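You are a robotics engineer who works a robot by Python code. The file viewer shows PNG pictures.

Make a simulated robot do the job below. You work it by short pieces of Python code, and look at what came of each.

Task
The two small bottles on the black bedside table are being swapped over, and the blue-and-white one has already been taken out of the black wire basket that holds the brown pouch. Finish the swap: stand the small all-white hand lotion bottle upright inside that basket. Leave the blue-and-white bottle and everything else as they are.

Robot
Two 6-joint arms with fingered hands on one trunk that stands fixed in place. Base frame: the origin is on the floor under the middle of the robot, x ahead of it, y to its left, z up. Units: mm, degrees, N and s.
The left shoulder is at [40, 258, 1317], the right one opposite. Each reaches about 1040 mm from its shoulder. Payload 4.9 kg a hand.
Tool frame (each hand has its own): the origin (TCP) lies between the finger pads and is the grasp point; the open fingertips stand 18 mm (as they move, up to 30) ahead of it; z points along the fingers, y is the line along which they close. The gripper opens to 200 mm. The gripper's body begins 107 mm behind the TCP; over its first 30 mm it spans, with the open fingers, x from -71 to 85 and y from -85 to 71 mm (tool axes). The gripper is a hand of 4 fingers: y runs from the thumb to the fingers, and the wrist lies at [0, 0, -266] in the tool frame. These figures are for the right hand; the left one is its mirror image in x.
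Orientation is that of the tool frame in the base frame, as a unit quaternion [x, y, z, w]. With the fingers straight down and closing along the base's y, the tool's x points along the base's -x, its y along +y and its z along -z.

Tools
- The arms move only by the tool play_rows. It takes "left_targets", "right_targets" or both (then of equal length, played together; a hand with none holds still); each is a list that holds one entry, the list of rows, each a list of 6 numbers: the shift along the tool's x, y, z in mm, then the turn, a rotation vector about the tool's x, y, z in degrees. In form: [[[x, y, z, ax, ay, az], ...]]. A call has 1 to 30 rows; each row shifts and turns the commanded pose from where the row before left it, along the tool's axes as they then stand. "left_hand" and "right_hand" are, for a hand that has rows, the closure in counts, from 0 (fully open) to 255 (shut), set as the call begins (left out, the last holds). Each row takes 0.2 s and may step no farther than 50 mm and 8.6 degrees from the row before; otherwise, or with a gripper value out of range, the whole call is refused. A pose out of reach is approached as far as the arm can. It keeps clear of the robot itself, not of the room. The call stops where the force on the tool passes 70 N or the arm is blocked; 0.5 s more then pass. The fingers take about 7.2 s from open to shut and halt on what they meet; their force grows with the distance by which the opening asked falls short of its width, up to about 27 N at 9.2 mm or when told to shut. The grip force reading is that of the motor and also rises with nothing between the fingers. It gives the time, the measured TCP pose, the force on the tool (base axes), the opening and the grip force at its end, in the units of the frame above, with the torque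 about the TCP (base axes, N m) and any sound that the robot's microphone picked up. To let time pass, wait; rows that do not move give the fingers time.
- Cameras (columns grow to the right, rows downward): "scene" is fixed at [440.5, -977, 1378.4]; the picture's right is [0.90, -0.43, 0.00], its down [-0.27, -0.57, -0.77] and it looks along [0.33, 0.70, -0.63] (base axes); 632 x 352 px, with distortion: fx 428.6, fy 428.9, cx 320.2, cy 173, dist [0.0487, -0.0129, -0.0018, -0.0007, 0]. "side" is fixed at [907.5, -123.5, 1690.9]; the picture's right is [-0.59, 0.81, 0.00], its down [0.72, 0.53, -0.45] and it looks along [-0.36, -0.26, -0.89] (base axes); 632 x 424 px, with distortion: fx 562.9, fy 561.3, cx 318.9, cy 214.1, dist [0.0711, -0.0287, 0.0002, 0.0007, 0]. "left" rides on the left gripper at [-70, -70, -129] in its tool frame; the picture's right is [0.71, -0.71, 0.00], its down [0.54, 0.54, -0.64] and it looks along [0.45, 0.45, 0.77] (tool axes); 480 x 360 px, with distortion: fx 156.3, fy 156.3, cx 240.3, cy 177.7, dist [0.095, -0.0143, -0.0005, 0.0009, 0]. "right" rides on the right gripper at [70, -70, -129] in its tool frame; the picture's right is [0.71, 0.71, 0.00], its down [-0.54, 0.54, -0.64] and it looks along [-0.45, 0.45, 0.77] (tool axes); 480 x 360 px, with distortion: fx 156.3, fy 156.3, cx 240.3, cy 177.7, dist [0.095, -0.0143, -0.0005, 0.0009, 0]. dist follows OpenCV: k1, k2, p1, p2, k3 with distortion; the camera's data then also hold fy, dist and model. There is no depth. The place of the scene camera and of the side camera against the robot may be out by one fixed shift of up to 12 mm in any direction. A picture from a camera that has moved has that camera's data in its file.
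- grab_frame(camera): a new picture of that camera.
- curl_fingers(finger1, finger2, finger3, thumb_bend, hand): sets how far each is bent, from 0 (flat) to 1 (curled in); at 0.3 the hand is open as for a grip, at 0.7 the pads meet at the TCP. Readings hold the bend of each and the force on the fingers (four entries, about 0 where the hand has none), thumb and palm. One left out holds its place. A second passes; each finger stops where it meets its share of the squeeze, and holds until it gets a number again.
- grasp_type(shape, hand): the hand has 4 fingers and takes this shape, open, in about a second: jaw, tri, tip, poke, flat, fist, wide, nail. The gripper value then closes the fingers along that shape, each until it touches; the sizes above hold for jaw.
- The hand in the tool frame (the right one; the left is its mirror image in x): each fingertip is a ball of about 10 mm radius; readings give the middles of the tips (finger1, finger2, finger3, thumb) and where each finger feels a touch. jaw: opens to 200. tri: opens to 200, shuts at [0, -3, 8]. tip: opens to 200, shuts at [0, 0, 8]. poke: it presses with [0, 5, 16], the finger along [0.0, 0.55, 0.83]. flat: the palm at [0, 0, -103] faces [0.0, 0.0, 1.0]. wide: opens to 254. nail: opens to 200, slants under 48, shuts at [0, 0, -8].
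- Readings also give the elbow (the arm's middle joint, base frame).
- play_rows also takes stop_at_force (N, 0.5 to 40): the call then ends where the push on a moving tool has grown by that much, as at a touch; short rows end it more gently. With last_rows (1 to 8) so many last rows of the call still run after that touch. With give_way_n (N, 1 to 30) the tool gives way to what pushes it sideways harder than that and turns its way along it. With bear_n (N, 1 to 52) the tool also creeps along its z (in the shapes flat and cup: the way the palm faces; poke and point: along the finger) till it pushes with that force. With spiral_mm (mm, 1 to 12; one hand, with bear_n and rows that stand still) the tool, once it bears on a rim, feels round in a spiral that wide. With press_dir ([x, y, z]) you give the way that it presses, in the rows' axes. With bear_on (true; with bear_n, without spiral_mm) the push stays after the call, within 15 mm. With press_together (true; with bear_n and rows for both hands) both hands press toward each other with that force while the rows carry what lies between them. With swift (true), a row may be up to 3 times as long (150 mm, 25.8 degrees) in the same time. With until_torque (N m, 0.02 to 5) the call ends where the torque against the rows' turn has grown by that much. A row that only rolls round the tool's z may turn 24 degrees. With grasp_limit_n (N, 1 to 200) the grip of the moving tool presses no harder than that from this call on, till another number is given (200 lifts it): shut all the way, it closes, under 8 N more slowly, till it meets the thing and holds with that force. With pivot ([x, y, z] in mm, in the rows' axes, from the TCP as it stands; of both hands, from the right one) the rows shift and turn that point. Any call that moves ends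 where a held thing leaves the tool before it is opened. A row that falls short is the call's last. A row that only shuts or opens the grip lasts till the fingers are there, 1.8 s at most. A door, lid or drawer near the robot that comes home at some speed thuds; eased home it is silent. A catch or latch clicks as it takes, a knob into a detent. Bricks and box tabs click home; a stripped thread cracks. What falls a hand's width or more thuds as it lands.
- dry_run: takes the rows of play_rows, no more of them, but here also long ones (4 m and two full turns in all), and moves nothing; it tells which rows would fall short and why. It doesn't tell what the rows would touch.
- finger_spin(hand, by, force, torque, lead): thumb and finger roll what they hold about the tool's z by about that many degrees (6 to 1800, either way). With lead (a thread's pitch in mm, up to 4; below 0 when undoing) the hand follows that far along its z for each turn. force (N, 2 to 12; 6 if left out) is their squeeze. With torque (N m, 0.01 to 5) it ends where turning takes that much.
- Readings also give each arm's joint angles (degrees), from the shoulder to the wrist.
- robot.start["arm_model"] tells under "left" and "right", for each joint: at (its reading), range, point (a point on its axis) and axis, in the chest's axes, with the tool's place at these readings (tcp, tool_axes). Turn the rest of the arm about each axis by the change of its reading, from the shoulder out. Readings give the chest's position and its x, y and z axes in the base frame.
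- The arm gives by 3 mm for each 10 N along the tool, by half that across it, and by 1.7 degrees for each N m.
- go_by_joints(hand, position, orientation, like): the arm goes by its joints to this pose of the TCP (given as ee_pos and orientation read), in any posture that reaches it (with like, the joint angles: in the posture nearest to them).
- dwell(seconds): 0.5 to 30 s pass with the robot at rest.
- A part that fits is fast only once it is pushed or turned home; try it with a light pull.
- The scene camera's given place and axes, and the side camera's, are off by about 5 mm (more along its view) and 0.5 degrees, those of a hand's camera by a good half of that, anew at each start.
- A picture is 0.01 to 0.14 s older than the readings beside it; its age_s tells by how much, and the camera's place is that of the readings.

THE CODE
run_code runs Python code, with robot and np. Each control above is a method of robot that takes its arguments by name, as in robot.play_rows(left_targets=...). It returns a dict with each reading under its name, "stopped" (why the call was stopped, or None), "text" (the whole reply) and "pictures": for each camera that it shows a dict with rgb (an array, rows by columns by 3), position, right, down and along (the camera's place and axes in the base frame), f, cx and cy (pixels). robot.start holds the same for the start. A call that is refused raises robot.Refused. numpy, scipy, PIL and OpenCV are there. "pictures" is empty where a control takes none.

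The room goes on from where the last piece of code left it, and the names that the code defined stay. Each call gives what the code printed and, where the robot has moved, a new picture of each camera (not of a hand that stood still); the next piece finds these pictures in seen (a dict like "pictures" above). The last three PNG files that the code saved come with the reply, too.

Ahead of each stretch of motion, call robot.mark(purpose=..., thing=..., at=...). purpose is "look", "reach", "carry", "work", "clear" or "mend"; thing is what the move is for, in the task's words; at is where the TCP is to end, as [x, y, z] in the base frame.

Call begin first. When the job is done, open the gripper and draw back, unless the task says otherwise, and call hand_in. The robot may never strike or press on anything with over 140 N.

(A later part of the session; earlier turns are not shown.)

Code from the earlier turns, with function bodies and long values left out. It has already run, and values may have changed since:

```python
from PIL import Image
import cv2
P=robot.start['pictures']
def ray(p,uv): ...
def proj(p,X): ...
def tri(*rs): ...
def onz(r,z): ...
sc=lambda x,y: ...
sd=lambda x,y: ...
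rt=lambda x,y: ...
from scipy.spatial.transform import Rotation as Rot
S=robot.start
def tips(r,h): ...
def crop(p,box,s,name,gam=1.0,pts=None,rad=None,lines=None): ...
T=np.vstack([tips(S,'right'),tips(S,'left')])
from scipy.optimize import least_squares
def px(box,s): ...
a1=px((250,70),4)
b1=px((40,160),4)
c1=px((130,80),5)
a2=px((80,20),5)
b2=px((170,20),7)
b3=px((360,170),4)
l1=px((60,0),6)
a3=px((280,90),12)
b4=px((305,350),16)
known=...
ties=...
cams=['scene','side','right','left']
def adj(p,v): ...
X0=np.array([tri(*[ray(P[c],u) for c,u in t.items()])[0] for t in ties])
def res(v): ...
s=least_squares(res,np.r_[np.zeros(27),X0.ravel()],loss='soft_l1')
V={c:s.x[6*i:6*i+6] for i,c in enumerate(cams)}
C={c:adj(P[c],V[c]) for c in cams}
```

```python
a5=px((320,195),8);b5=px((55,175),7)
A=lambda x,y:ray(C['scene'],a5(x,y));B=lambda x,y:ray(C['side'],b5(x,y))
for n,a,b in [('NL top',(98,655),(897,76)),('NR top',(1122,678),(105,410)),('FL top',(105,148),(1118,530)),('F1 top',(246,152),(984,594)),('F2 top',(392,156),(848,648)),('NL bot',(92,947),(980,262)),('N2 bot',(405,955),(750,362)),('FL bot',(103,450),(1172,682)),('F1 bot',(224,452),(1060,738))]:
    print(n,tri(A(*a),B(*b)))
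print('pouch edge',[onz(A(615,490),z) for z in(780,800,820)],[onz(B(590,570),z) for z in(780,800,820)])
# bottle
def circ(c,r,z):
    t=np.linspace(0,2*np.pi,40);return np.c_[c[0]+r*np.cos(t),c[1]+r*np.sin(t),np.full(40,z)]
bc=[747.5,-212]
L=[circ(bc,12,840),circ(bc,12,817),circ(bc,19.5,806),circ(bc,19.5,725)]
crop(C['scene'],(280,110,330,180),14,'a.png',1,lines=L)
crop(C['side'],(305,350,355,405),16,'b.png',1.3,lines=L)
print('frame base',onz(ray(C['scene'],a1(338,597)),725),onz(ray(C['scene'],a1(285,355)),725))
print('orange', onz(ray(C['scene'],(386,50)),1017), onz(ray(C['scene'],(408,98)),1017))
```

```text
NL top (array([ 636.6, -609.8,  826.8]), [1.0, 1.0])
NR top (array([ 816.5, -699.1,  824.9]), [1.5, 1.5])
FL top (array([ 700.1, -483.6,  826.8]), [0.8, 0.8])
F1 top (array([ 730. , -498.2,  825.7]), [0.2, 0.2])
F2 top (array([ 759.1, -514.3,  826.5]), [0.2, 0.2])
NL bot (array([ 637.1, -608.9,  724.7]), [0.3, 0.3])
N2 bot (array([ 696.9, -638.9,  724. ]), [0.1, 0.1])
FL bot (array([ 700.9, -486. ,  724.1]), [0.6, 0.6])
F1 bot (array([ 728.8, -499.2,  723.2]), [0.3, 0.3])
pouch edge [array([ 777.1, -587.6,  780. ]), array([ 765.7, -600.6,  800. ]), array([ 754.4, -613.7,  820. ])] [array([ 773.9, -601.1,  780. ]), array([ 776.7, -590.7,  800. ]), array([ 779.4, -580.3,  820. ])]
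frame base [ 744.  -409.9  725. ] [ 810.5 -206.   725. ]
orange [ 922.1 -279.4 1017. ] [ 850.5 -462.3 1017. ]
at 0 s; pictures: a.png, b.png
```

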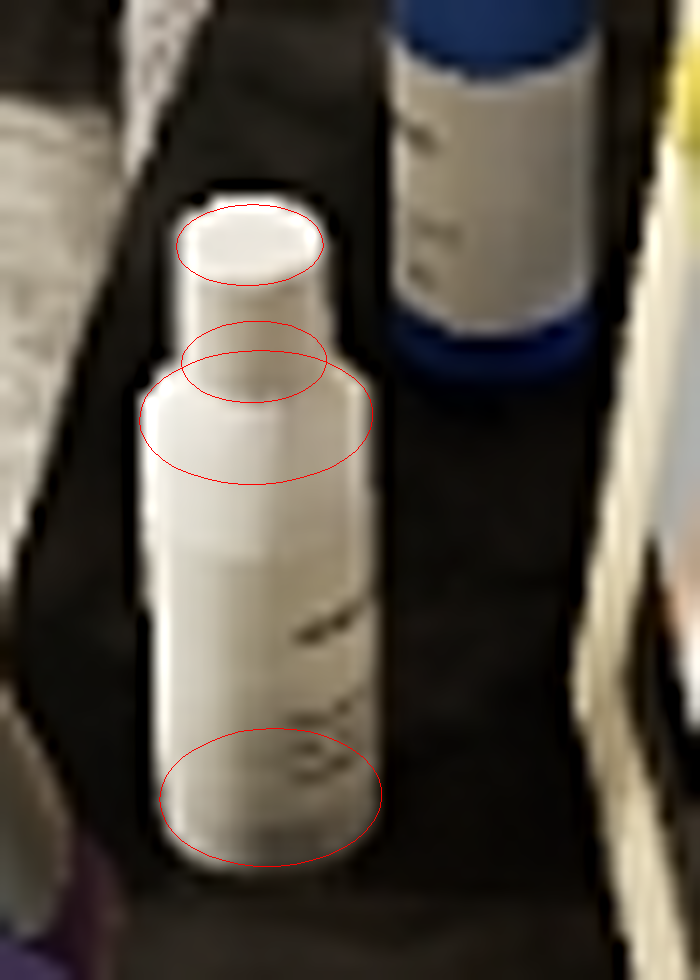

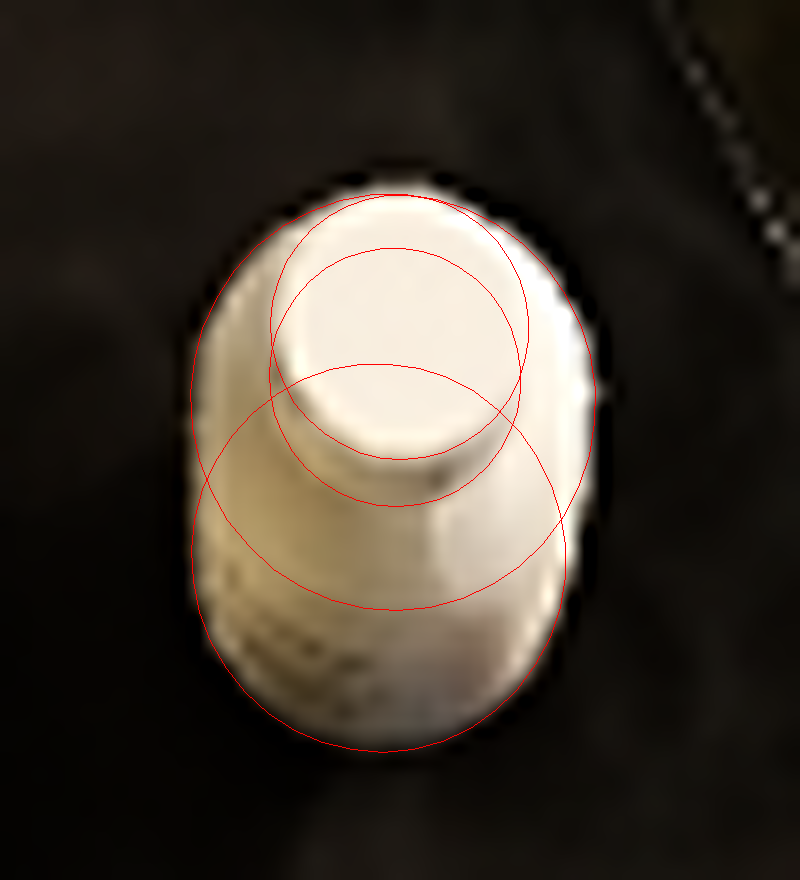

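```python
def Rdown(yaw):  # tool y at this base angle, z straight down
    y=np.array([np.cos(np.radians(yaw)),np.sin(np.radians(yaw)),0]);z=np.array([0,0,-1.])
    return Rot.from_matrix(np.c_[np.cross(y,z),y,z])
def rows(p,R,poses):
    out=[];p=np.array(p,float)
    for q,Q in poses:
        out.append([float(x) for x in np.r_[R.inv().apply(np.array(q)-p),np.degrees((R.inv()*Q).as_rotvec())]]);p=np.array(q,float);R=Q
    return out
def pose(r,h='right'): return np.array(r[h+'_ee_pos'],float),Rot.from_quat(r[h+'_orientation'])
p0,R0=pose(S)
RG=Rdown(110)
NL=np.array([636.6,-609.8]);U=np.array([.896,-.444]);W=np.array([.444,.896])
pl=NL+52*U+75*W;print(pl)
wp=[([747.5,-212,885],RG),([747.5,-212,840],RG),([747.5,-212,815],RG),([745,-216,875],RG),([715,-290,975],RG),([*pl,975],RG),([*pl,880],RG),([*pl,842],RG),([*pl,830],RG),([*pl,812],RG)]
print(robot.dry_run(right_targets=[rows(p0,R0,wp)])['text'])
```

```text
[ 716.49 -565.69]
right hand would fall short: row 1, 2, 3, 4, 5, 6, 7, 8, 9, 10 (row 1: joint 2 at its end (1 is at the shoulder); short by 317.0 mm and 34.0 degrees; no clear posture reaches the last pose from here; it does with the tool turned by [-6.0, -14.0, 0.0] degrees about the base axes)
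right fingertips at the last pose, as now bent (base frame): [[615.0, -603.0, 803.0], [680.0, -463.0, 803.0], [820.0, -528.0, 803.0], [755.0, -669.0, 803.0]]
at 0 s; pictures: scene, side
```

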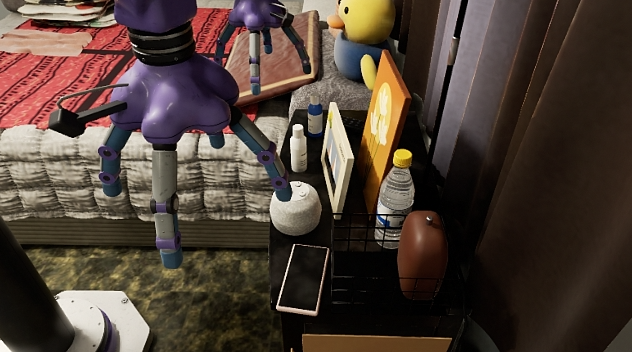

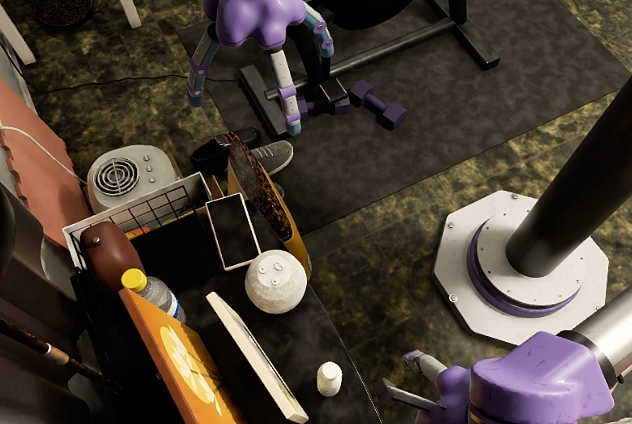

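```python
M=S['arm_model'];CH=np.array(S['chest position'])
def fk(q,h='right',full=False):
    m=M[h];R=np.eye(3);t=np.zeros(3);pts=[]
    for i in range(7):
        a=np.array(m['axis'][i]);p=np.array(m['point'][i]);pts.append(R@p+t+CH)
        if np.linalg.norm(a)<.5: continue
        Ri=cv2.Rodrigues(a/np.linalg.norm(a)*np.radians(q[i]-m['at'][i]))[0]
        t=t+R@(p-Ri@p);R=R@Ri
    Rt=R@np.array(m['tool_axes']).T
    x=R@np.array(m['tcp'])+t+CH
    return (x,Rt,pts) if full else (x,Rt)
idx=[0,1,3,4,5,6]
def ik(x,R,q0,h='right',lim=True):
    rg=np.array(M[h]['range'])[idx];Rm=R.as_matrix()
    def f(v):
        q=np.zeros(7);q[idx]=v;a,b=fk(q,h)
        return np.r_[a-x,150*(b-Rm).ravel()]
    v0=np.array(q0,float)[idx]
    s=least_squares(f,np.clip(v0,rg[:,0]+.01,rg[:,1]-.01),bounds=(rg[:,0],rg[:,1]),max_nfev=60) if lim else least_squares(f,v0,max_nfev=60)
    q=np.zeros(7);q[idx]=s.x;return q,np.linalg.norm(s.fun)
rng=np.random.default_rng(0)
def allik(x,R,h='right',n=30):
    rg=np.array(M[h]['range']);out=[]
    for i in range(n):
        q,e=ik(np.array(x,float),R,rng.uniform(rg[:,0],rg[:,1]),h)
        if e<.5 and not any(np.abs(q-o).max()<2 for o in out):out.append(q)
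    return out
for x,R in [(p0,R0),([747.5,-212,885],RG),([747.5,-212,840],RG),([715,-290,975],RG),([*pl,975],RG),([*pl,842],RG),([705,-555,842],RG)]:
    print(x)
    for q in allik(x,R):print('   ',q.round(0),fk(q,full=True)[2][3].round(0))
```

```text
[ 473.9 -539.4 1019.8]
    [   9.   71.    0.  106.  121. -130.   -0.] [  90. -612. 1203.]
    [ -17.  109.    0.  106. -100.   82.  110.] [ 105. -612. 1421.]
    [   9.   71.    0.  106. -153.  130.   86.] [  90. -612. 1203.]
    [-17. 109.   0. 106. 127. -82. -23.] [ 106. -612. 1421.]
[747.5, -212, 885]
    [  51.   -4.    0.   49.   42. -126.  -63.] [ 351. -232. 1109.]
    [ 51.  -4.   0.  49. 133. 126.  28.] [ 351. -232. 1109.]
[747.5, -212, 840]
    [ 51.  -4.   0.  44. 139. 116.  34.] [ 349. -233. 1106.]
    [  51.   -4.    0.   44.   36. -116.  -68.] [ 349. -233. 1106.]
[715, -290, 975]
    [  49.    3.    0.   67.   70. -156.  -44.] [ 343. -279. 1097.]
    [ 49.   3.   0.  67. 115. 156.   1.] [ 343. -279. 1097.]
[np.float64(716.492), np.float64(-565.6879999999999), 975]
    [ 61.  26.   0.  40. 146. 130.   3.] [ 349. -423. 1181.]
    [  61.   26.    0.   40.   59. -130.  -83.] [ 349. -423. 1181.]
[np.float64(716.492), np.float64(-565.6879999999999), 842]
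    [ 62.  24.   0.  18. 160. 100.  17.] [ 358. -409. 1188.]
    [  63.   24.    0.   18.   42. -100. -102.] [ 358. -409. 1188.]
[705, -555, 842]
    [ 54.  24.   0.  33. 159. 109.  15.] [ 334. -411. 1141.]
    [  54.   24.    0.   33.   49. -109.  -95.] [ 334. -411. 1142.]
at 0 s; pictures: none, as the robot has not moved
```

```python
q0=np.array(S['right_joint angles'])
for x,yaw in [([560,-400,1010],85),([600,-330,1000],95),([640,-290,980],100),([660,-270,970],110),([520,-450,1010],80)]:
    q1,e=ik(np.array(x,float),Rdown(yaw),[40,20,0,70,70,-130,-40])
    print(x,q1.round(0),round(e,2))
    for t in np.linspace(0,1,9):
        a,b,pts=fk(q0+(q1-q0)*t,full=True)
        print('    ',a.round(0),b[:,2].round(2),pts[3].round(0))
```

```text
[560, -400, 1010] [  23.   36.    0.  107.  119. -164.    3.] 33.53
     [ 474. -540. 1018.] [ 0.  0. -1.] [ 106. -612. 1421.]
     [ 459. -541. 1011.] [-0.03  0.04 -1.  ] [  85. -626. 1370.]
     [ 450. -535. 1002.] [-0.04  0.07 -1.  ] [  73. -632. 1315.]
     [ 449. -525.  993.] [-0.05  0.09 -0.99] [  71. -627. 1259.]
     [ 455. -510.  985.] [-0.05  0.11 -0.99] [  79. -614. 1204.]
     [ 470. -491.  980.] [-0.03  0.11 -0.99] [  96. -591. 1153.]
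     [ 492. -467.  980.] [ 0.    0.1  -0.99] [ 122. -560. 1109.]
     [ 521. -440.  986.] [ 0.05  0.09 -0.99] [ 153. -521. 1074.]
     [ 556. -408. 1002.] [ 0.13  0.07 -0.99] [ 189. -476. 1050.]
[600, -330, 1000] [  27.   19.    0.  102.  101. -164.  -13.] 47.01
     [ 474. -540. 1018.] [ 0.  0. -1.] [ 106. -612. 1421.]
     [ 463. -546. 1005.] [-0.    0.03 -1.  ] [  82. -628. 1357.]
     [ 460. -543.  988.] [-0.    0.06 -1.  ] [  70. -631. 1289.]
     [ 466. -530.  970.] [ 0.    0.09 -1.  ] [  72. -619. 1220.]
     [ 481. -507.  955.] [ 0.02  0.1  -0.99] [  87. -594. 1156.]
     [ 505. -476.  946.] [ 0.04  0.11 -0.99] [ 114. -555. 1100.]
     [ 535. -437.  946.] [ 0.07  0.11 -0.99] [ 149. -506. 1057.]
     [ 570. -391.  957.] [ 0.12  0.1  -0.99] [ 189. -447. 1029.]
     [ 606. -339.  983.] [ 0.18  0.09 -0.98] [ 230. -381. 1017.]
[640, -290, 980] [  34.    5.    0.   91.   81. -164.  -25.] 32.39
     [ 474. -540. 1018.] [ 0.  0. -1.] [ 106. -612. 1421.]
     [ 472. -562. 1003.] [ 0.03  0.02 -1.  ] [  79. -630. 1347.]
     [ 477. -570.  980.] [ 0.04  0.03 -1.  ] [  69. -629. 1268.]
     [ 490. -562.  953.] [ 0.06  0.05 -1.  ] [  78. -609. 1190.]
     [ 512. -536.  929.] [ 0.07  0.06 -1.  ] [ 103. -571. 1120.]
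     [ 544. -494.  913.] [ 0.07  0.06 -1.  ] [ 141. -518. 1066.]
     [ 580. -437.  911.] [ 0.08  0.06 -1.  ] [ 187. -452. 1031.]
     [ 618. -368.  927.] [ 0.09  0.04 -0.99] [ 235. -375. 1018.]
     [ 653. -292.  964.] [ 0.12  0.01 -0.99] [ 276. -293. 1028.]
[660, -270, 970] [  38.    2.    0.   84.   76. -164.  -36.] 19.34
     [ 474. -540. 1018.] [ 0.  0. -1.] [ 106. -612. 1421.]
     [ 477. -570. 1005.] [ 0.04  0.01 -1.  ] [  78. -630. 1344.]
     [ 484. -584.  981.] [ 0.06  0.03 -1.  ] [  70. -628. 1262.]
     [ 499. -578.  950.] [ 0.07  0.04 -1.  ] [  82. -606. 1182.]
     [ 523. -550.  922.] [ 0.07  0.06 -1.  ] [ 112. -565. 1113.]
     [ 557. -503.  902.] [ 0.06  0.07 -1.  ] [ 155. -507. 1061.]
     [ 596. -437.  899.] [ 0.05  0.06 -1.  ] [ 206. -436. 1031.]
     [ 635. -358.  918.] [ 0.05  0.04 -1.  ] [ 256. -355. 1025.]
     [ 669. -270.  960.] [ 0.06  0.   -1.  ] [ 297. -269. 1043.]
[520, -450, 1010] [  20.   46.    0.  108.  128. -164.   10.] 13.7
     [ 474. -540. 1018.] [ 0.  0. -1.] [ 106. -612. 1421.]
     [ 456. -539. 1014.] [-0.04  0.03 -1.  ] [  87. -625. 1378.]
     [ 443. -535. 1009.] [-0.07  0.06 -1.  ] [  75. -631. 1331.]
     [ 437. -527. 1004.] [-0.09  0.08 -0.99] [  71. -630. 1283.]
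     [ 438. -517.  999.] [-0.1   0.09 -0.99] [  75. -622. 1235.]
     [ 447. -505.  995.] [-0.09  0.08 -0.99] [  86. -608. 1189.]
     [ 463. -490.  995.] [-0.06  0.07 -1.  ] [ 104. -587. 1147.]
     [ 486. -473.  998.] [-0.02  0.05 -1.  ] [ 129. -559. 1111.]
     [ 516. -453. 1007.] [ 0.05  0.03 -1.  ] [ 158. -526. 1082.]
at 0 s; pictures: none, as the robot has not moved
```

```python
from scipy.spatial.transform import Slerp
def lean(deg,az):  # tool z leans toward base azimuth az
    return Rot.from_rotvec(np.radians(deg)*np.array([np.sin(np.radians(az)),-np.cos(np.radians(az)),0]))
xm=np.array([590,-385,990.]);Rm=lean(24,25)*Rdown(90)
q1,e=ik(xm,Rm,[25,30,0,100,110,-140,-10]);print(q1.round(1),e)
for t in np.linspace(0,1,9):
    a,b,pts=fk(q0+(q1-q0)*t,full=True);print('    ',a.round(0),b[:,2].round(2),pts[3].round(0))
xp=np.array([747.5,-212,885]);sl=Slerp([0,1],Rot.concatenate([Rm,RG]));q=q1
for t in np.linspace(0,1,9):
    q,e=ik(xm+(xp-xm)*t,sl(t),q);print(t,q.round(0),round(e,2))
for x in [[747.5,-212,840],[745,-220,890],[738,-280,945],[728,-380,965],[720,-480,965],[713,-555,950],[712,-561,900],[712,-561,842],[712,-561,835]]:
    q,e=ik(np.array(x,float),RG,q);print(x,q.round(0),round(e,2))
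```

```text
[  14.8   41.3    0.   111.    91.2 -118.5  -32.9] 0.01049571263656281
     [ 474. -540. 1018.] [ 0.  0. -1.] [ 106. -612. 1421.]
     [ 474. -538. 1007.] [ 0.03  0.03 -1.  ] [  87. -626. 1374.]
     [ 478. -531.  995.] [ 0.07  0.06 -1.  ] [  74. -631. 1323.]
     [ 488. -519.  984.] [ 0.11  0.08 -0.99] [  69. -629. 1271.]
     [ 502. -501.  975.] [ 0.16  0.1  -0.98] [  71. -619. 1219.]
     [ 520. -478.  971.] [ 0.21  0.12 -0.97] [  80. -601. 1170.]
     [ 542. -450.  971.] [ 0.26  0.14 -0.95] [  96. -575. 1125.]
     [ 566. -419.  977.] [ 0.32  0.16 -0.94] [ 117. -543. 1085.]
     [ 590. -385.  990.] [ 0.37  0.17 -0.91] [ 143. -505. 1054.]
0.0 [  15.   41.    0.  111.   91. -118.  -33.] 0.01
0.125 [  20.   30.    0.  106.   88. -130.  -33.] 0.01
0.25 [  24.   22.    0.  101.   84. -138.  -34.] 0.01
0.375 [  28.   15.    0.   95.   78. -142.  -37.] 0.01
0.5 [  32.    9.    0.   89.   72. -143.  -42.] 0.01
0.625 [  36.    5.    0.   81.   64. -141.  -47.] 0.01
0.75 [  40.    1.    0.   73.   57. -138.  -52.] 0.01
0.875 [  45.   -2.    0.   62.   49. -133.  -58.] 0.01
1.0 [  51.   -4.    0.   49.   42. -126.  -63.] 0.01
[747.5, -212, 840] [  51.   -4.    0.   44.   36. -116.  -68.] 0.01
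[745, -220, 890] [  51.   -3.    0.   51.   43. -127.  -62.] 0.01
[738, -280, 945] [  51.    2.    0.   58.   56. -141.  -56.] 0.01
[728, -380, 965] [  52.   12.    0.   59.   65. -145.  -59.] 0.01
[720, -480, 965] [  54.   20.    0.   53.   65. -138.  -70.] 0.01
[713, -555, 950] [  57.   26.    0.   43.   60. -128.  -83.] 0.01
[712, -561, 900] [  56.   25.    0.   37.   53. -118.  -90.] 0.01
[712, -561, 842] [  58.   24.    0.   26.   45. -105.  -98.] 0.01
[712, -561, 835] [  59.   24.    0.   24.   44. -103. -100.] 0.01
at 0 s; pictures: none, as the robot has not moved
```

```python
robot.mark(purpose="reach",thing="small all-white hand lotion bottle",at=[747.5,-212,840])
r=robot.go_by_joints(hand="right",position=xm.tolist(),orientation=Rm.as_quat().tolist(),like=q1.round(1).tolist())
print(r['text'])
p,R=pose(r)
pl=np.array([713.,-562.])
wp=[([747.5,-212,885],RG),([747.5,-212,838],RG),([745,-220,890],RG),([738,-280,945],RG),([728,-380,970],RG),([*pl,965],RG),([*pl,880],RG),([*pl,842],RG),([*pl,834],RG)]
print(robot.dry_run(right_targets=[rows(p,R,wp)])['text'])
```

```text
time: 4.2
left_ee_pos: [736.3, -24.7, 910.8]
left_orientation: [0.239, 0.971, 0.001, 0.0]
left_ft_force: [0.0, 1.0, -0.3]
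left_wrist_torque: [0.03, 0.02, -0.04]
left_finger_gap: 200.0
left_grasp_force: 0.0
left_shape: jaw
left_bend: [0.3, 0.3, 0.3, 0.3]
left_finger forces: [0.0, 0.0, 0.0, 0.1, 0.2, 0.1]
left_fingertips: [[-110.3, 0.0, 8.0], [0.4, 110.3, 7.6], [110.5, -0.1, 8.3], [0.6, -110.3, 8.4]]
left_joint angles: [63.8, -22.5, 0.0, 26.6, 27.1, -112.5, 119.2]
left_elbow: [364.2, 113.9, 1194.1]
right_ee_pos: [589.6, -385.1, 989.5]
right_orientation: [0.002, 0.979, 0.087, 0.187]
right_ft_force: [0.7, 0.0, -1.1]
right_wrist_torque: [-0.02, 0.01, 0.03]
right_finger_gap: 199.9
right_grasp_force: 0.2
right_shape: jaw
right_bend: [0.3, 0.3, 0.3, 0.3]
right_finger forces: [0.0, 0.0, 0.1, 0.1, 0.0, 0.0]
right_fingertips: [[108.9, -0.7, 7.9], [0.3, 108.2, 7.9], [-109.3, -0.9, 7.8], [-0.5, -109.8, 8.4]]
right_joint angles: [14.8, 41.3, 0.0, 111.0, 91.2, -118.8, -32.6]
right_elbow: [141.0, -503.7, 1054.7]
chest position: [0.1, -0.2, 1316.2]
chest axes: [[1.0, 0.0, -0.0001], [0.0, 1.0, -0.0001], [0.0001, 0.0001, 1.0]]
every row is in reach
right fingertips at the last pose, as now bent (base frame): [[612.0, -599.0, 826.0], [677.0, -459.0, 827.0], [817.0, -524.0, 827.0], [753.0, -664.0, 827.0]]
at 4 s; pictures: scene, right, side
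```

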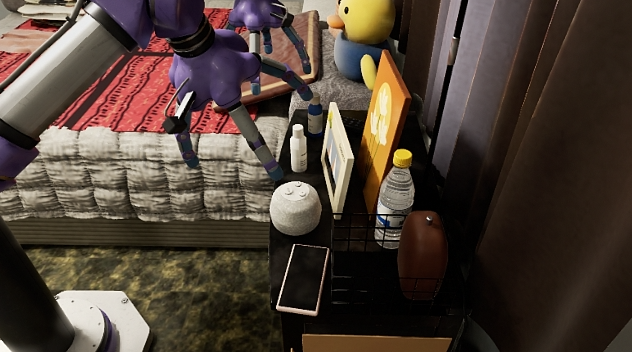

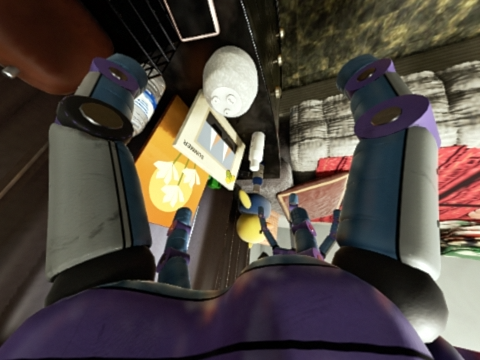

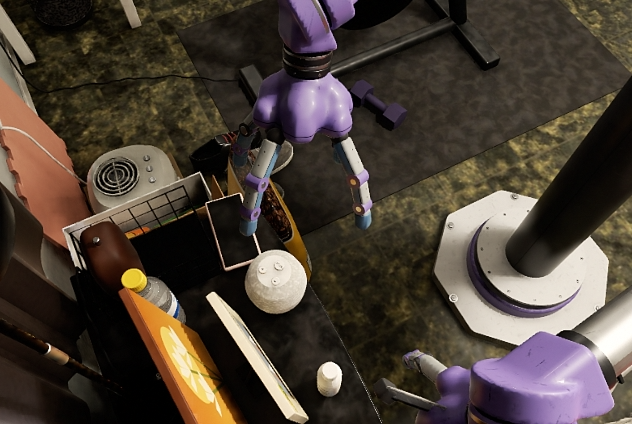

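```python
RG=Rdown(118)
ss=lambda t:t*t*(3-2*t)
p,R=pose(r);xp=np.array([747.5,-212,885]);sl=Slerp([0,1],Rot.concatenate([R,RG]))
N=28;ps=[]
for i in range(1,N+1):
    s=ss(i/N);x=p+(xp-p)*s;x[2]=p[2]+(xp[2]-p[2])*s**1.3
    ps.append((x,sl(s)))
rw=rows(p,R,ps)
d=robot.dry_run(right_targets=[rw])['text'];print(d)
if d.startswith('every row'):
    r=robot.play_rows(right_targets=[rw],right_hand=190)
    def show(r): print(r['stopped'],'\n'.join(l for l in r['text'].split('\n') if not l.startswith(('left_','chest'))),r['left_ft_force'])
    show(r)
```

```text
every row is in reach
right fingertips at the last pose, as now bent (base frame): [[651.0, -263.0, 878.0], [696.0, -115.0, 878.0], [844.0, -160.0, 878.0], [799.0, -308.0, 878.0]]
None time: 10.2
right_ee_pos: [748.3, -211.4, 886.3]
right_orientation: [-0.244, 0.97, 0.0, 0.003]
right_ft_force: [0.6, 0.2, -0.4]
right_wrist_torque: [0.02, -0.02, 0.0]
right_finger_gap: 50.8
right_grasp_force: 0.1
right_shape: jaw
right_bend: [0.6, 0.6, 0.6, 0.6]
right_finger forces: [0.0, 0.1, 0.1, 0.1, 0.0, 0.0]
right_fingertips: [[35.0, 0.1, 8.0], [0.5, 34.7, 7.9], [-34.9, -0.4, 8.2], [-0.2, -34.5, 7.8]]
right_joint angles: [51.0, -4.1, 0.0, 50.0, 41.6, -125.6, -71.3]
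right_elbow: [347.4, -230.3, 1106.9]
right joints allow a turn about the tool's z of: [240.0, -100.0] [-0.2, 0.0, 0.3]
at 10 s; pictures: scene, right, side
```

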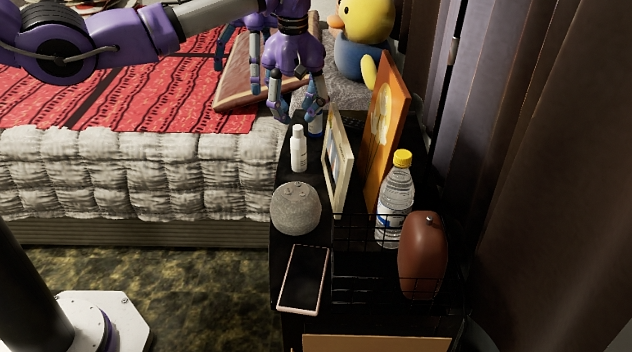

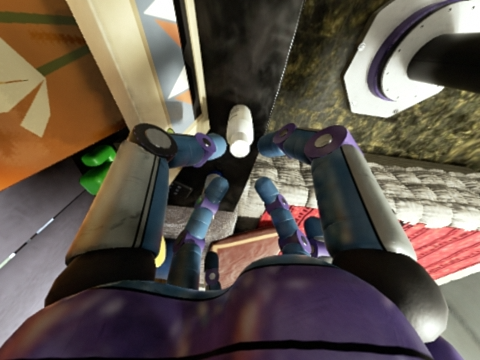

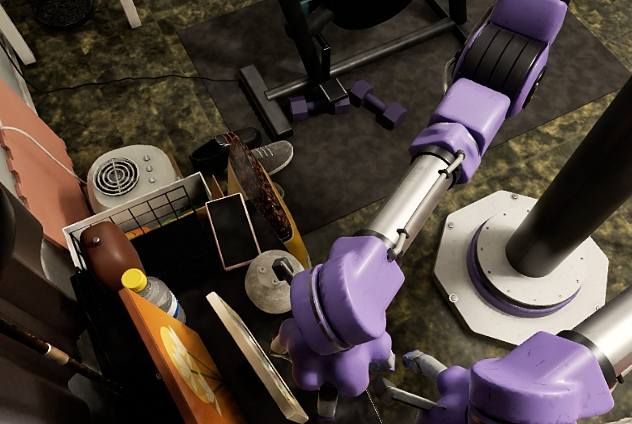

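```python
L=[circ(bc,12.5,840),circ(bc,12.5,817),circ(bc,19.5,806),circ(bc,19.5,725)]
cs=adj(seen['scene'],V['scene']);cd=adj(seen['side'],V['side']);cr=seen['right']
Tt=tips(r,'right')
crop(cr,(120,80,360,240),5,'a.png',0.8,Tt,10,L)
crop(cs,(250,50,360,180),9,'b.png',0.7,Tt,10,L)
crop(cd,(240,300,440,424),6,'c.png',0.6,Tt,10,L)
print([onz(ray(C['side'],b1(*u)),884) for u in[(980,1030),(1030,1010),(663,545),(698,527)]])
p,R=pose(r)
# knuckle hub on the side face of finger1 / thumb
for uv,n in [((323,140),np.array([0,1,0])),((158,138),np.array([-1,0,0]))]:
    o,d=ray(cr,uv);o=R.inv().apply(o-p);d=R.inv().apply(d)
    print(o+d*(-13-o@n)/(d@n))
```

```text
[array([ 841.9, -220.2,  884. ]), array([ 826.9, -210.4,  884. ]), array([ 776.5, -421.3,  884. ]), array([ 763.5, -415.4,  884. ])]
[ 72.27 -13.   -54.98]
[ 13.   -71.75 -52.14]
at 10 s; pictures: a.png, b.png, c.png
```

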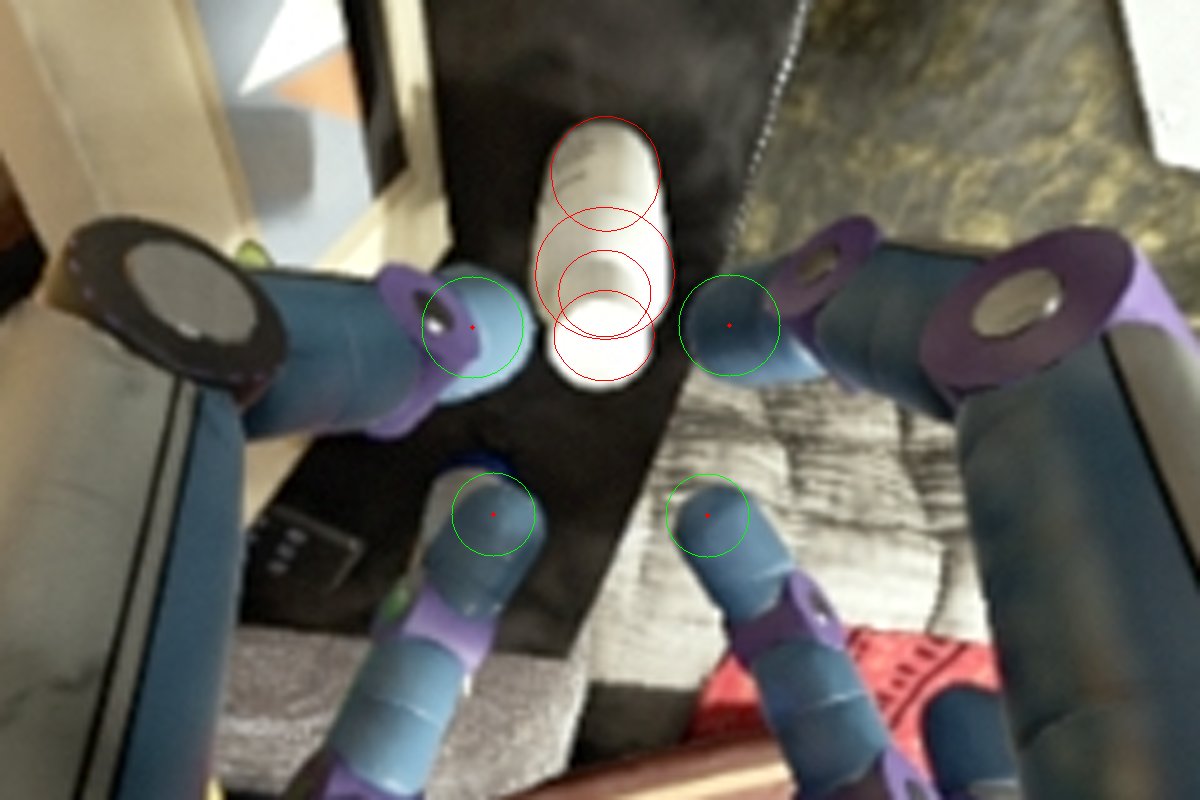

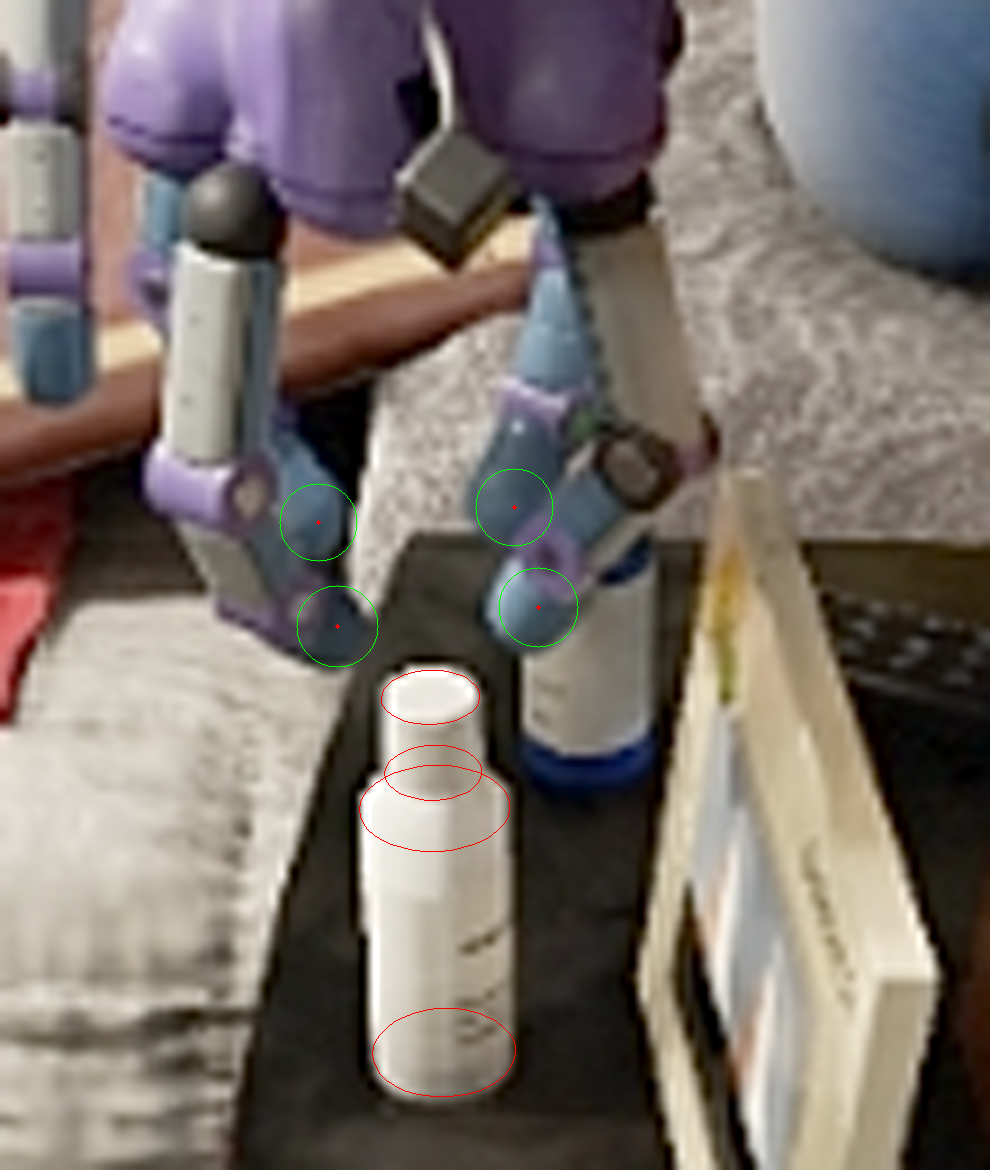

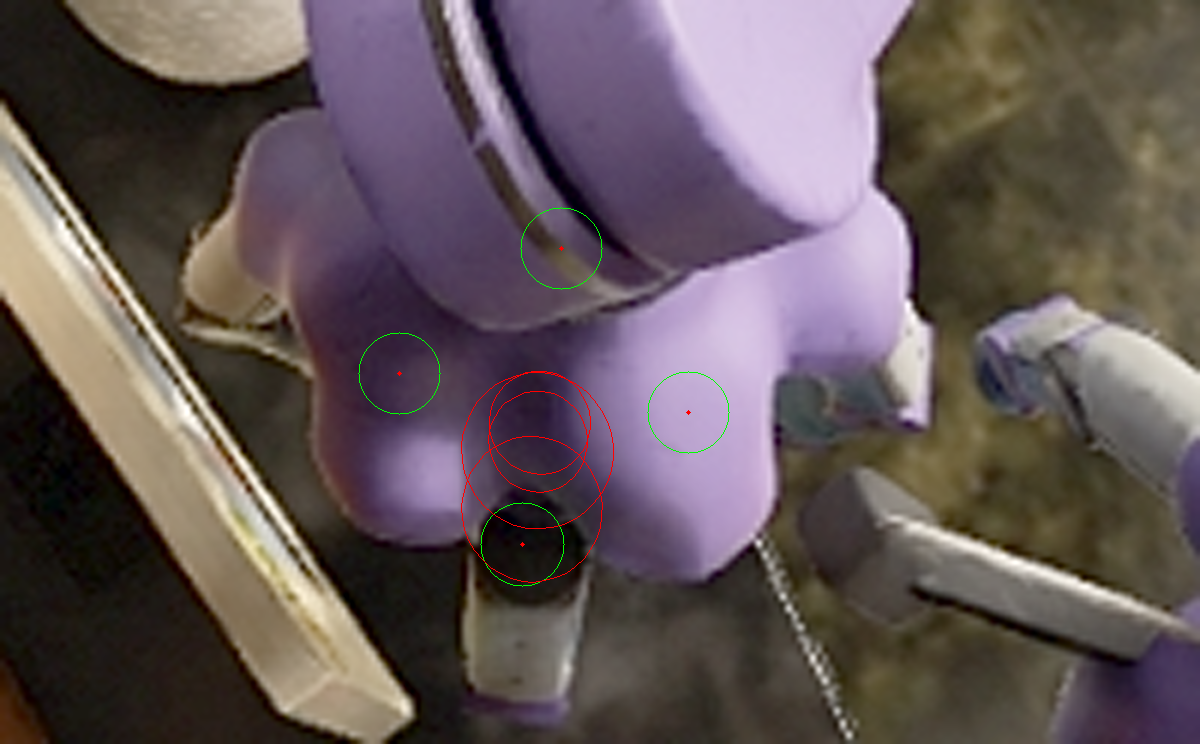

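```python
c6=px((240,300),6)
print(onz(ray(cd,c6(180,320)),937),onz(ray(cd,c6(468,710)),937))
RG=Rdown(111)
p,R=pose(r);xg=np.array([747.5,-211.5,837.5]);sl=Slerp([0,1],Rot.concatenate([R,RG]))
N=8
ps=[(p+(xg-p)*ss(i/N),sl(ss(min(1,i/(N-2))))) for i in range(1,N+1)]
r=robot.play_rows(right_targets=[rows(p,R,ps)],right_hand=198,stop_at_force=6)
show(r)
if r['stopped'] is None:
    r=robot.play_rows(right_targets=[[[0]*6]*6],right_hand=255,grasp_limit_n=14)
    show(r)
```

```text
[ 793.9 -279.6  937. ] [ 821.7 -179.6  937. ]
None time: 12.6
right_ee_pos: [747.4, -211.9, 839.4]
right_orientation: [-0.183, 0.983, 0.0, -0.001]
right_ft_force: [-0.4, 0.1, 0.1]
right_wrist_torque: [-0.02, -0.01, 0.0]
right_finger_gap: 45.3
right_grasp_force: 0.1
right_shape: jaw
right_bend: [0.61, 0.61, 0.61, 0.61]
right_finger forces: [0.0, 0.0, 0.0, 0.1, 0.1, 0.1]
right_fingertips: [[32.1, 0.3, 8.3], [0.8, 32.3, 7.9], [-31.8, 0.1, 8.7], [0.7, -31.1, 8.8]]
right_joint angles: [50.7, -3.9, 0.0, 43.6, 36.1, -116.0, -69.6]
right_elbow: [346.3, -232.6, 1109.3]
right joints allow a turn about the tool's z of: [240.0, -100.0] [-0.2, -1.1, 0.1]
None time: 15.2
right_ee_pos: [747.7, -212.0, 837.7]
right_orientation: [-0.183, 0.983, 0.0, -0.001]
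right_ft_force: [-0.6, 0.0, 0.1]
right_mean force: [0.05, 0.03, 0.11]
right_wrist_torque: [0.0, -0.01, -0.02]
right_finger_gap: 21.4
right_grasp_force: 9.3
right_shape: jaw
right_bend: [0.67, 0.67, 0.66, 0.65]
right_finger forces: [9.0, 8.8, 9.5, 0.0, 8.4, 0.0]
right_fingertips: [[17.9, 0.3, 8.5], [0.5, 18.2, 7.3], [-20.0, -0.3, 8.8], [0.9, -21.2, 8.2]]
right_touch: [[11.6, -0.3, 8.1], [-0.9, 11.2, 8.1], [-13.0, 0.2, 7.8], [-1.0, -13.1, 7.7]]
right_joint angles: [50.6, -3.9, 0.0, 43.6, 36.1, -115.9, -69.7]
right_elbow: [347.3, -232.5, 1108.8]
right joints allow a turn about the tool's z of: [240.0, -100.0] [-0.2, 0.4, 0.2]
at 15 s; pictures: scene, right, side
```

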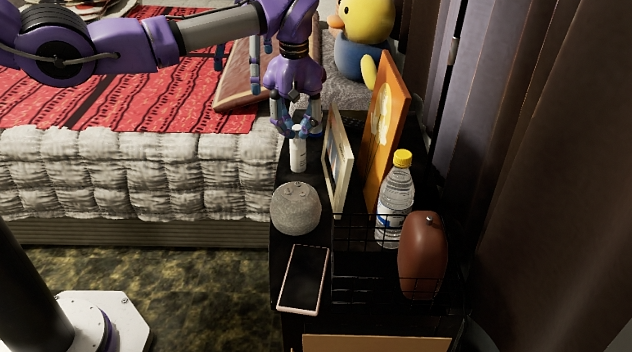

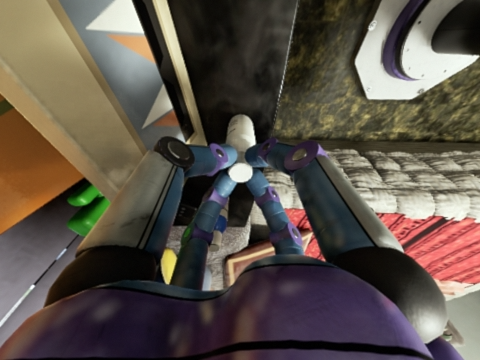

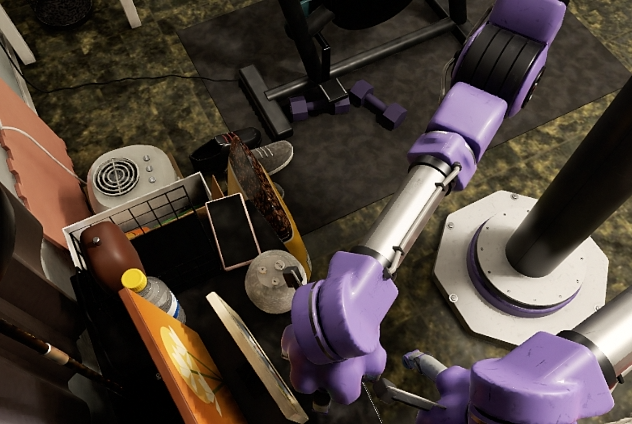

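```python
from scipy.interpolate import PchipInterpolator
grip_pic=seen['right']
def path(wps,N,R0,R1,r0=0.,r1=1.):
    w=np.array(wps,float);d=np.r_[0,np.cumsum(np.linalg.norm(np.diff(w,axis=0),axis=1))]
    f=PchipInterpolator(d/d[-1],w);sl=Slerp([0,1],Rot.concatenate([R0,R1]))
    return [(f(ss(i/N)),sl(ss(np.clip((ss(i/N)-r0)/(r1-r0),0,1)))) for i in range(1,N+1)]
p,R=pose(r);pl=np.array([712.,-564.]);RP=Rdown(88)
ps=path([p,[746,-215,872],[736,-245,930],[720,-310,962],[708,-400,970],[708,-480,970],[711,-545,966],[*pl,950]],26,R,RP,.2,.95)
q=np.array(r['right_joint angles']);qs=[]
for x,Q in ps:
    q,e=ik(x,Q,q);qs.append(np.r_[q,e])
print(np.min(qs,0),np.max(qs,0))
rw=rows(p,R,ps);d=robot.dry_run(right_targets=[rw])['text'];print(d)
if d.startswith('every row'):
    robot.mark(purpose="carry",thing="small all-white hand lotion bottle",at=[712,-564,840])
    r=robot.play_rows(right_targets=[rw]);show(r)
```

```text
[  48.74   -3.9     0.     41.13   36.31 -152.47  -69.49    0.01] [  58.1    26.11    0.     65.42   72.86 -116.2   -41.97    0.01]
every row is in reach
right fingertips at the last pose, as now bent (base frame): [[692.0, -562.0, 941.0], [711.0, -545.0, 941.0], [730.0, -564.0, 941.0], [709.0, -584.0, 941.0]]
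None time: 20.7
right_ee_pos: [711.3, -562.6, 948.6]
right_orientation: [0.019, 1.0, 0.001, 0.001]
right_ft_force: [1.0, -0.2, -0.6]
right_wrist_torque: [-0.01, 0.01, 0.02]
right_finger_gap: 21.9
right_grasp_force: 14.2
right_shape: jaw
right_bend: [0.67, 0.67, 0.66, 0.65]
right_finger forces: [12.6, 11.8, 14.2, 0.0, 13.1, 0.0]
right_fingertips: [[17.9, 0.3, 8.5], [0.2, 18.0, 7.3], [-20.0, -0.3, 8.8], [-0.4, -20.0, 7.0]]
right_touch: [[11.0, 0.0, 8.1], [-0.6, 10.6, 7.7], [-13.6, -0.3, 7.8], [-1.6, -13.5, 6.8]]
right_joint angles: [57.8, 26.2, 0.0, 41.5, 59.1, -126.9, -62.5]
right_elbow: [340.3, -424.7, 1164.7]
right joints allow a turn about the tool's z of: [230.0, -110.0] [0.6, -0.9, 0.5]
at 21 s; pictures: scene, right, side
```

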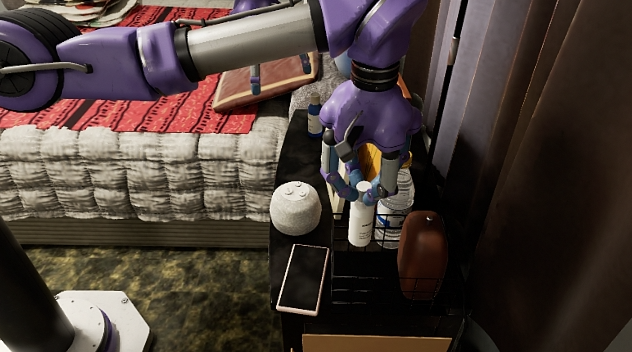

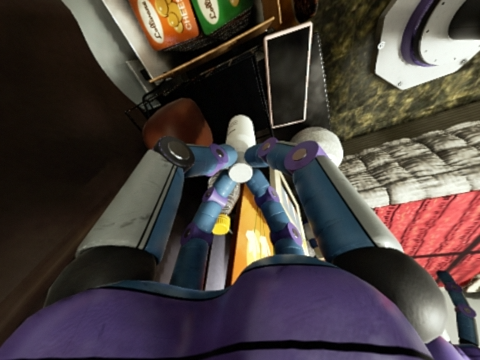

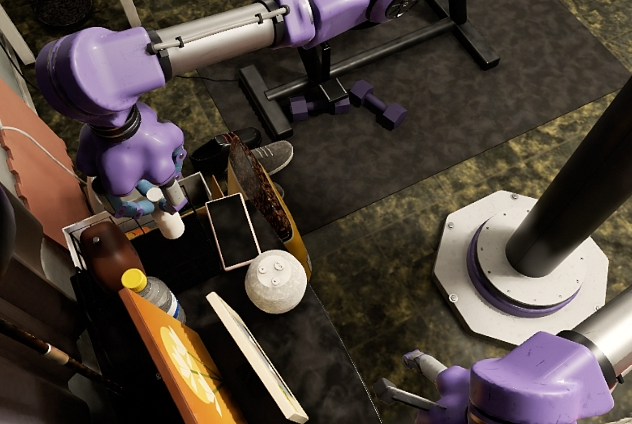

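```python
p,R=pose(r);dz=p[2]-837.7
def bottle(c,dz): return [circ(c,12.5,841+dz),circ(c,12.5,817+dz),circ(c,19.5,806+dz),circ(c,19.5,725+dz)]
def rect(z):
    c=[NL,NL+200*U,NL+200*U+141*W,NL+141*W,NL]
    return np.array([[*(c[i]+(c[i+1]-c[i])*t),z] for i in range(4) for t in np.linspace(0,1,8)])
L=bottle(p[:2],dz)+[rect(826.5),rect(725),circ(pl,19.5,725)]
cs=adj(seen['scene'],V['scene']);cd=adj(seen['side'],V['side']);cr=seen['right']
crop(cr,(120,30,360,210),5,'a.png',0.6,lines=L)
crop(cs,(310,150,470,330),6,'b.png',0.7,lines=L)
crop(cd,(60,160,250,320),6,'c.png',0.6,lines=L)
```

```text
at 21 s; pictures: a.png, b.png, c.png
```

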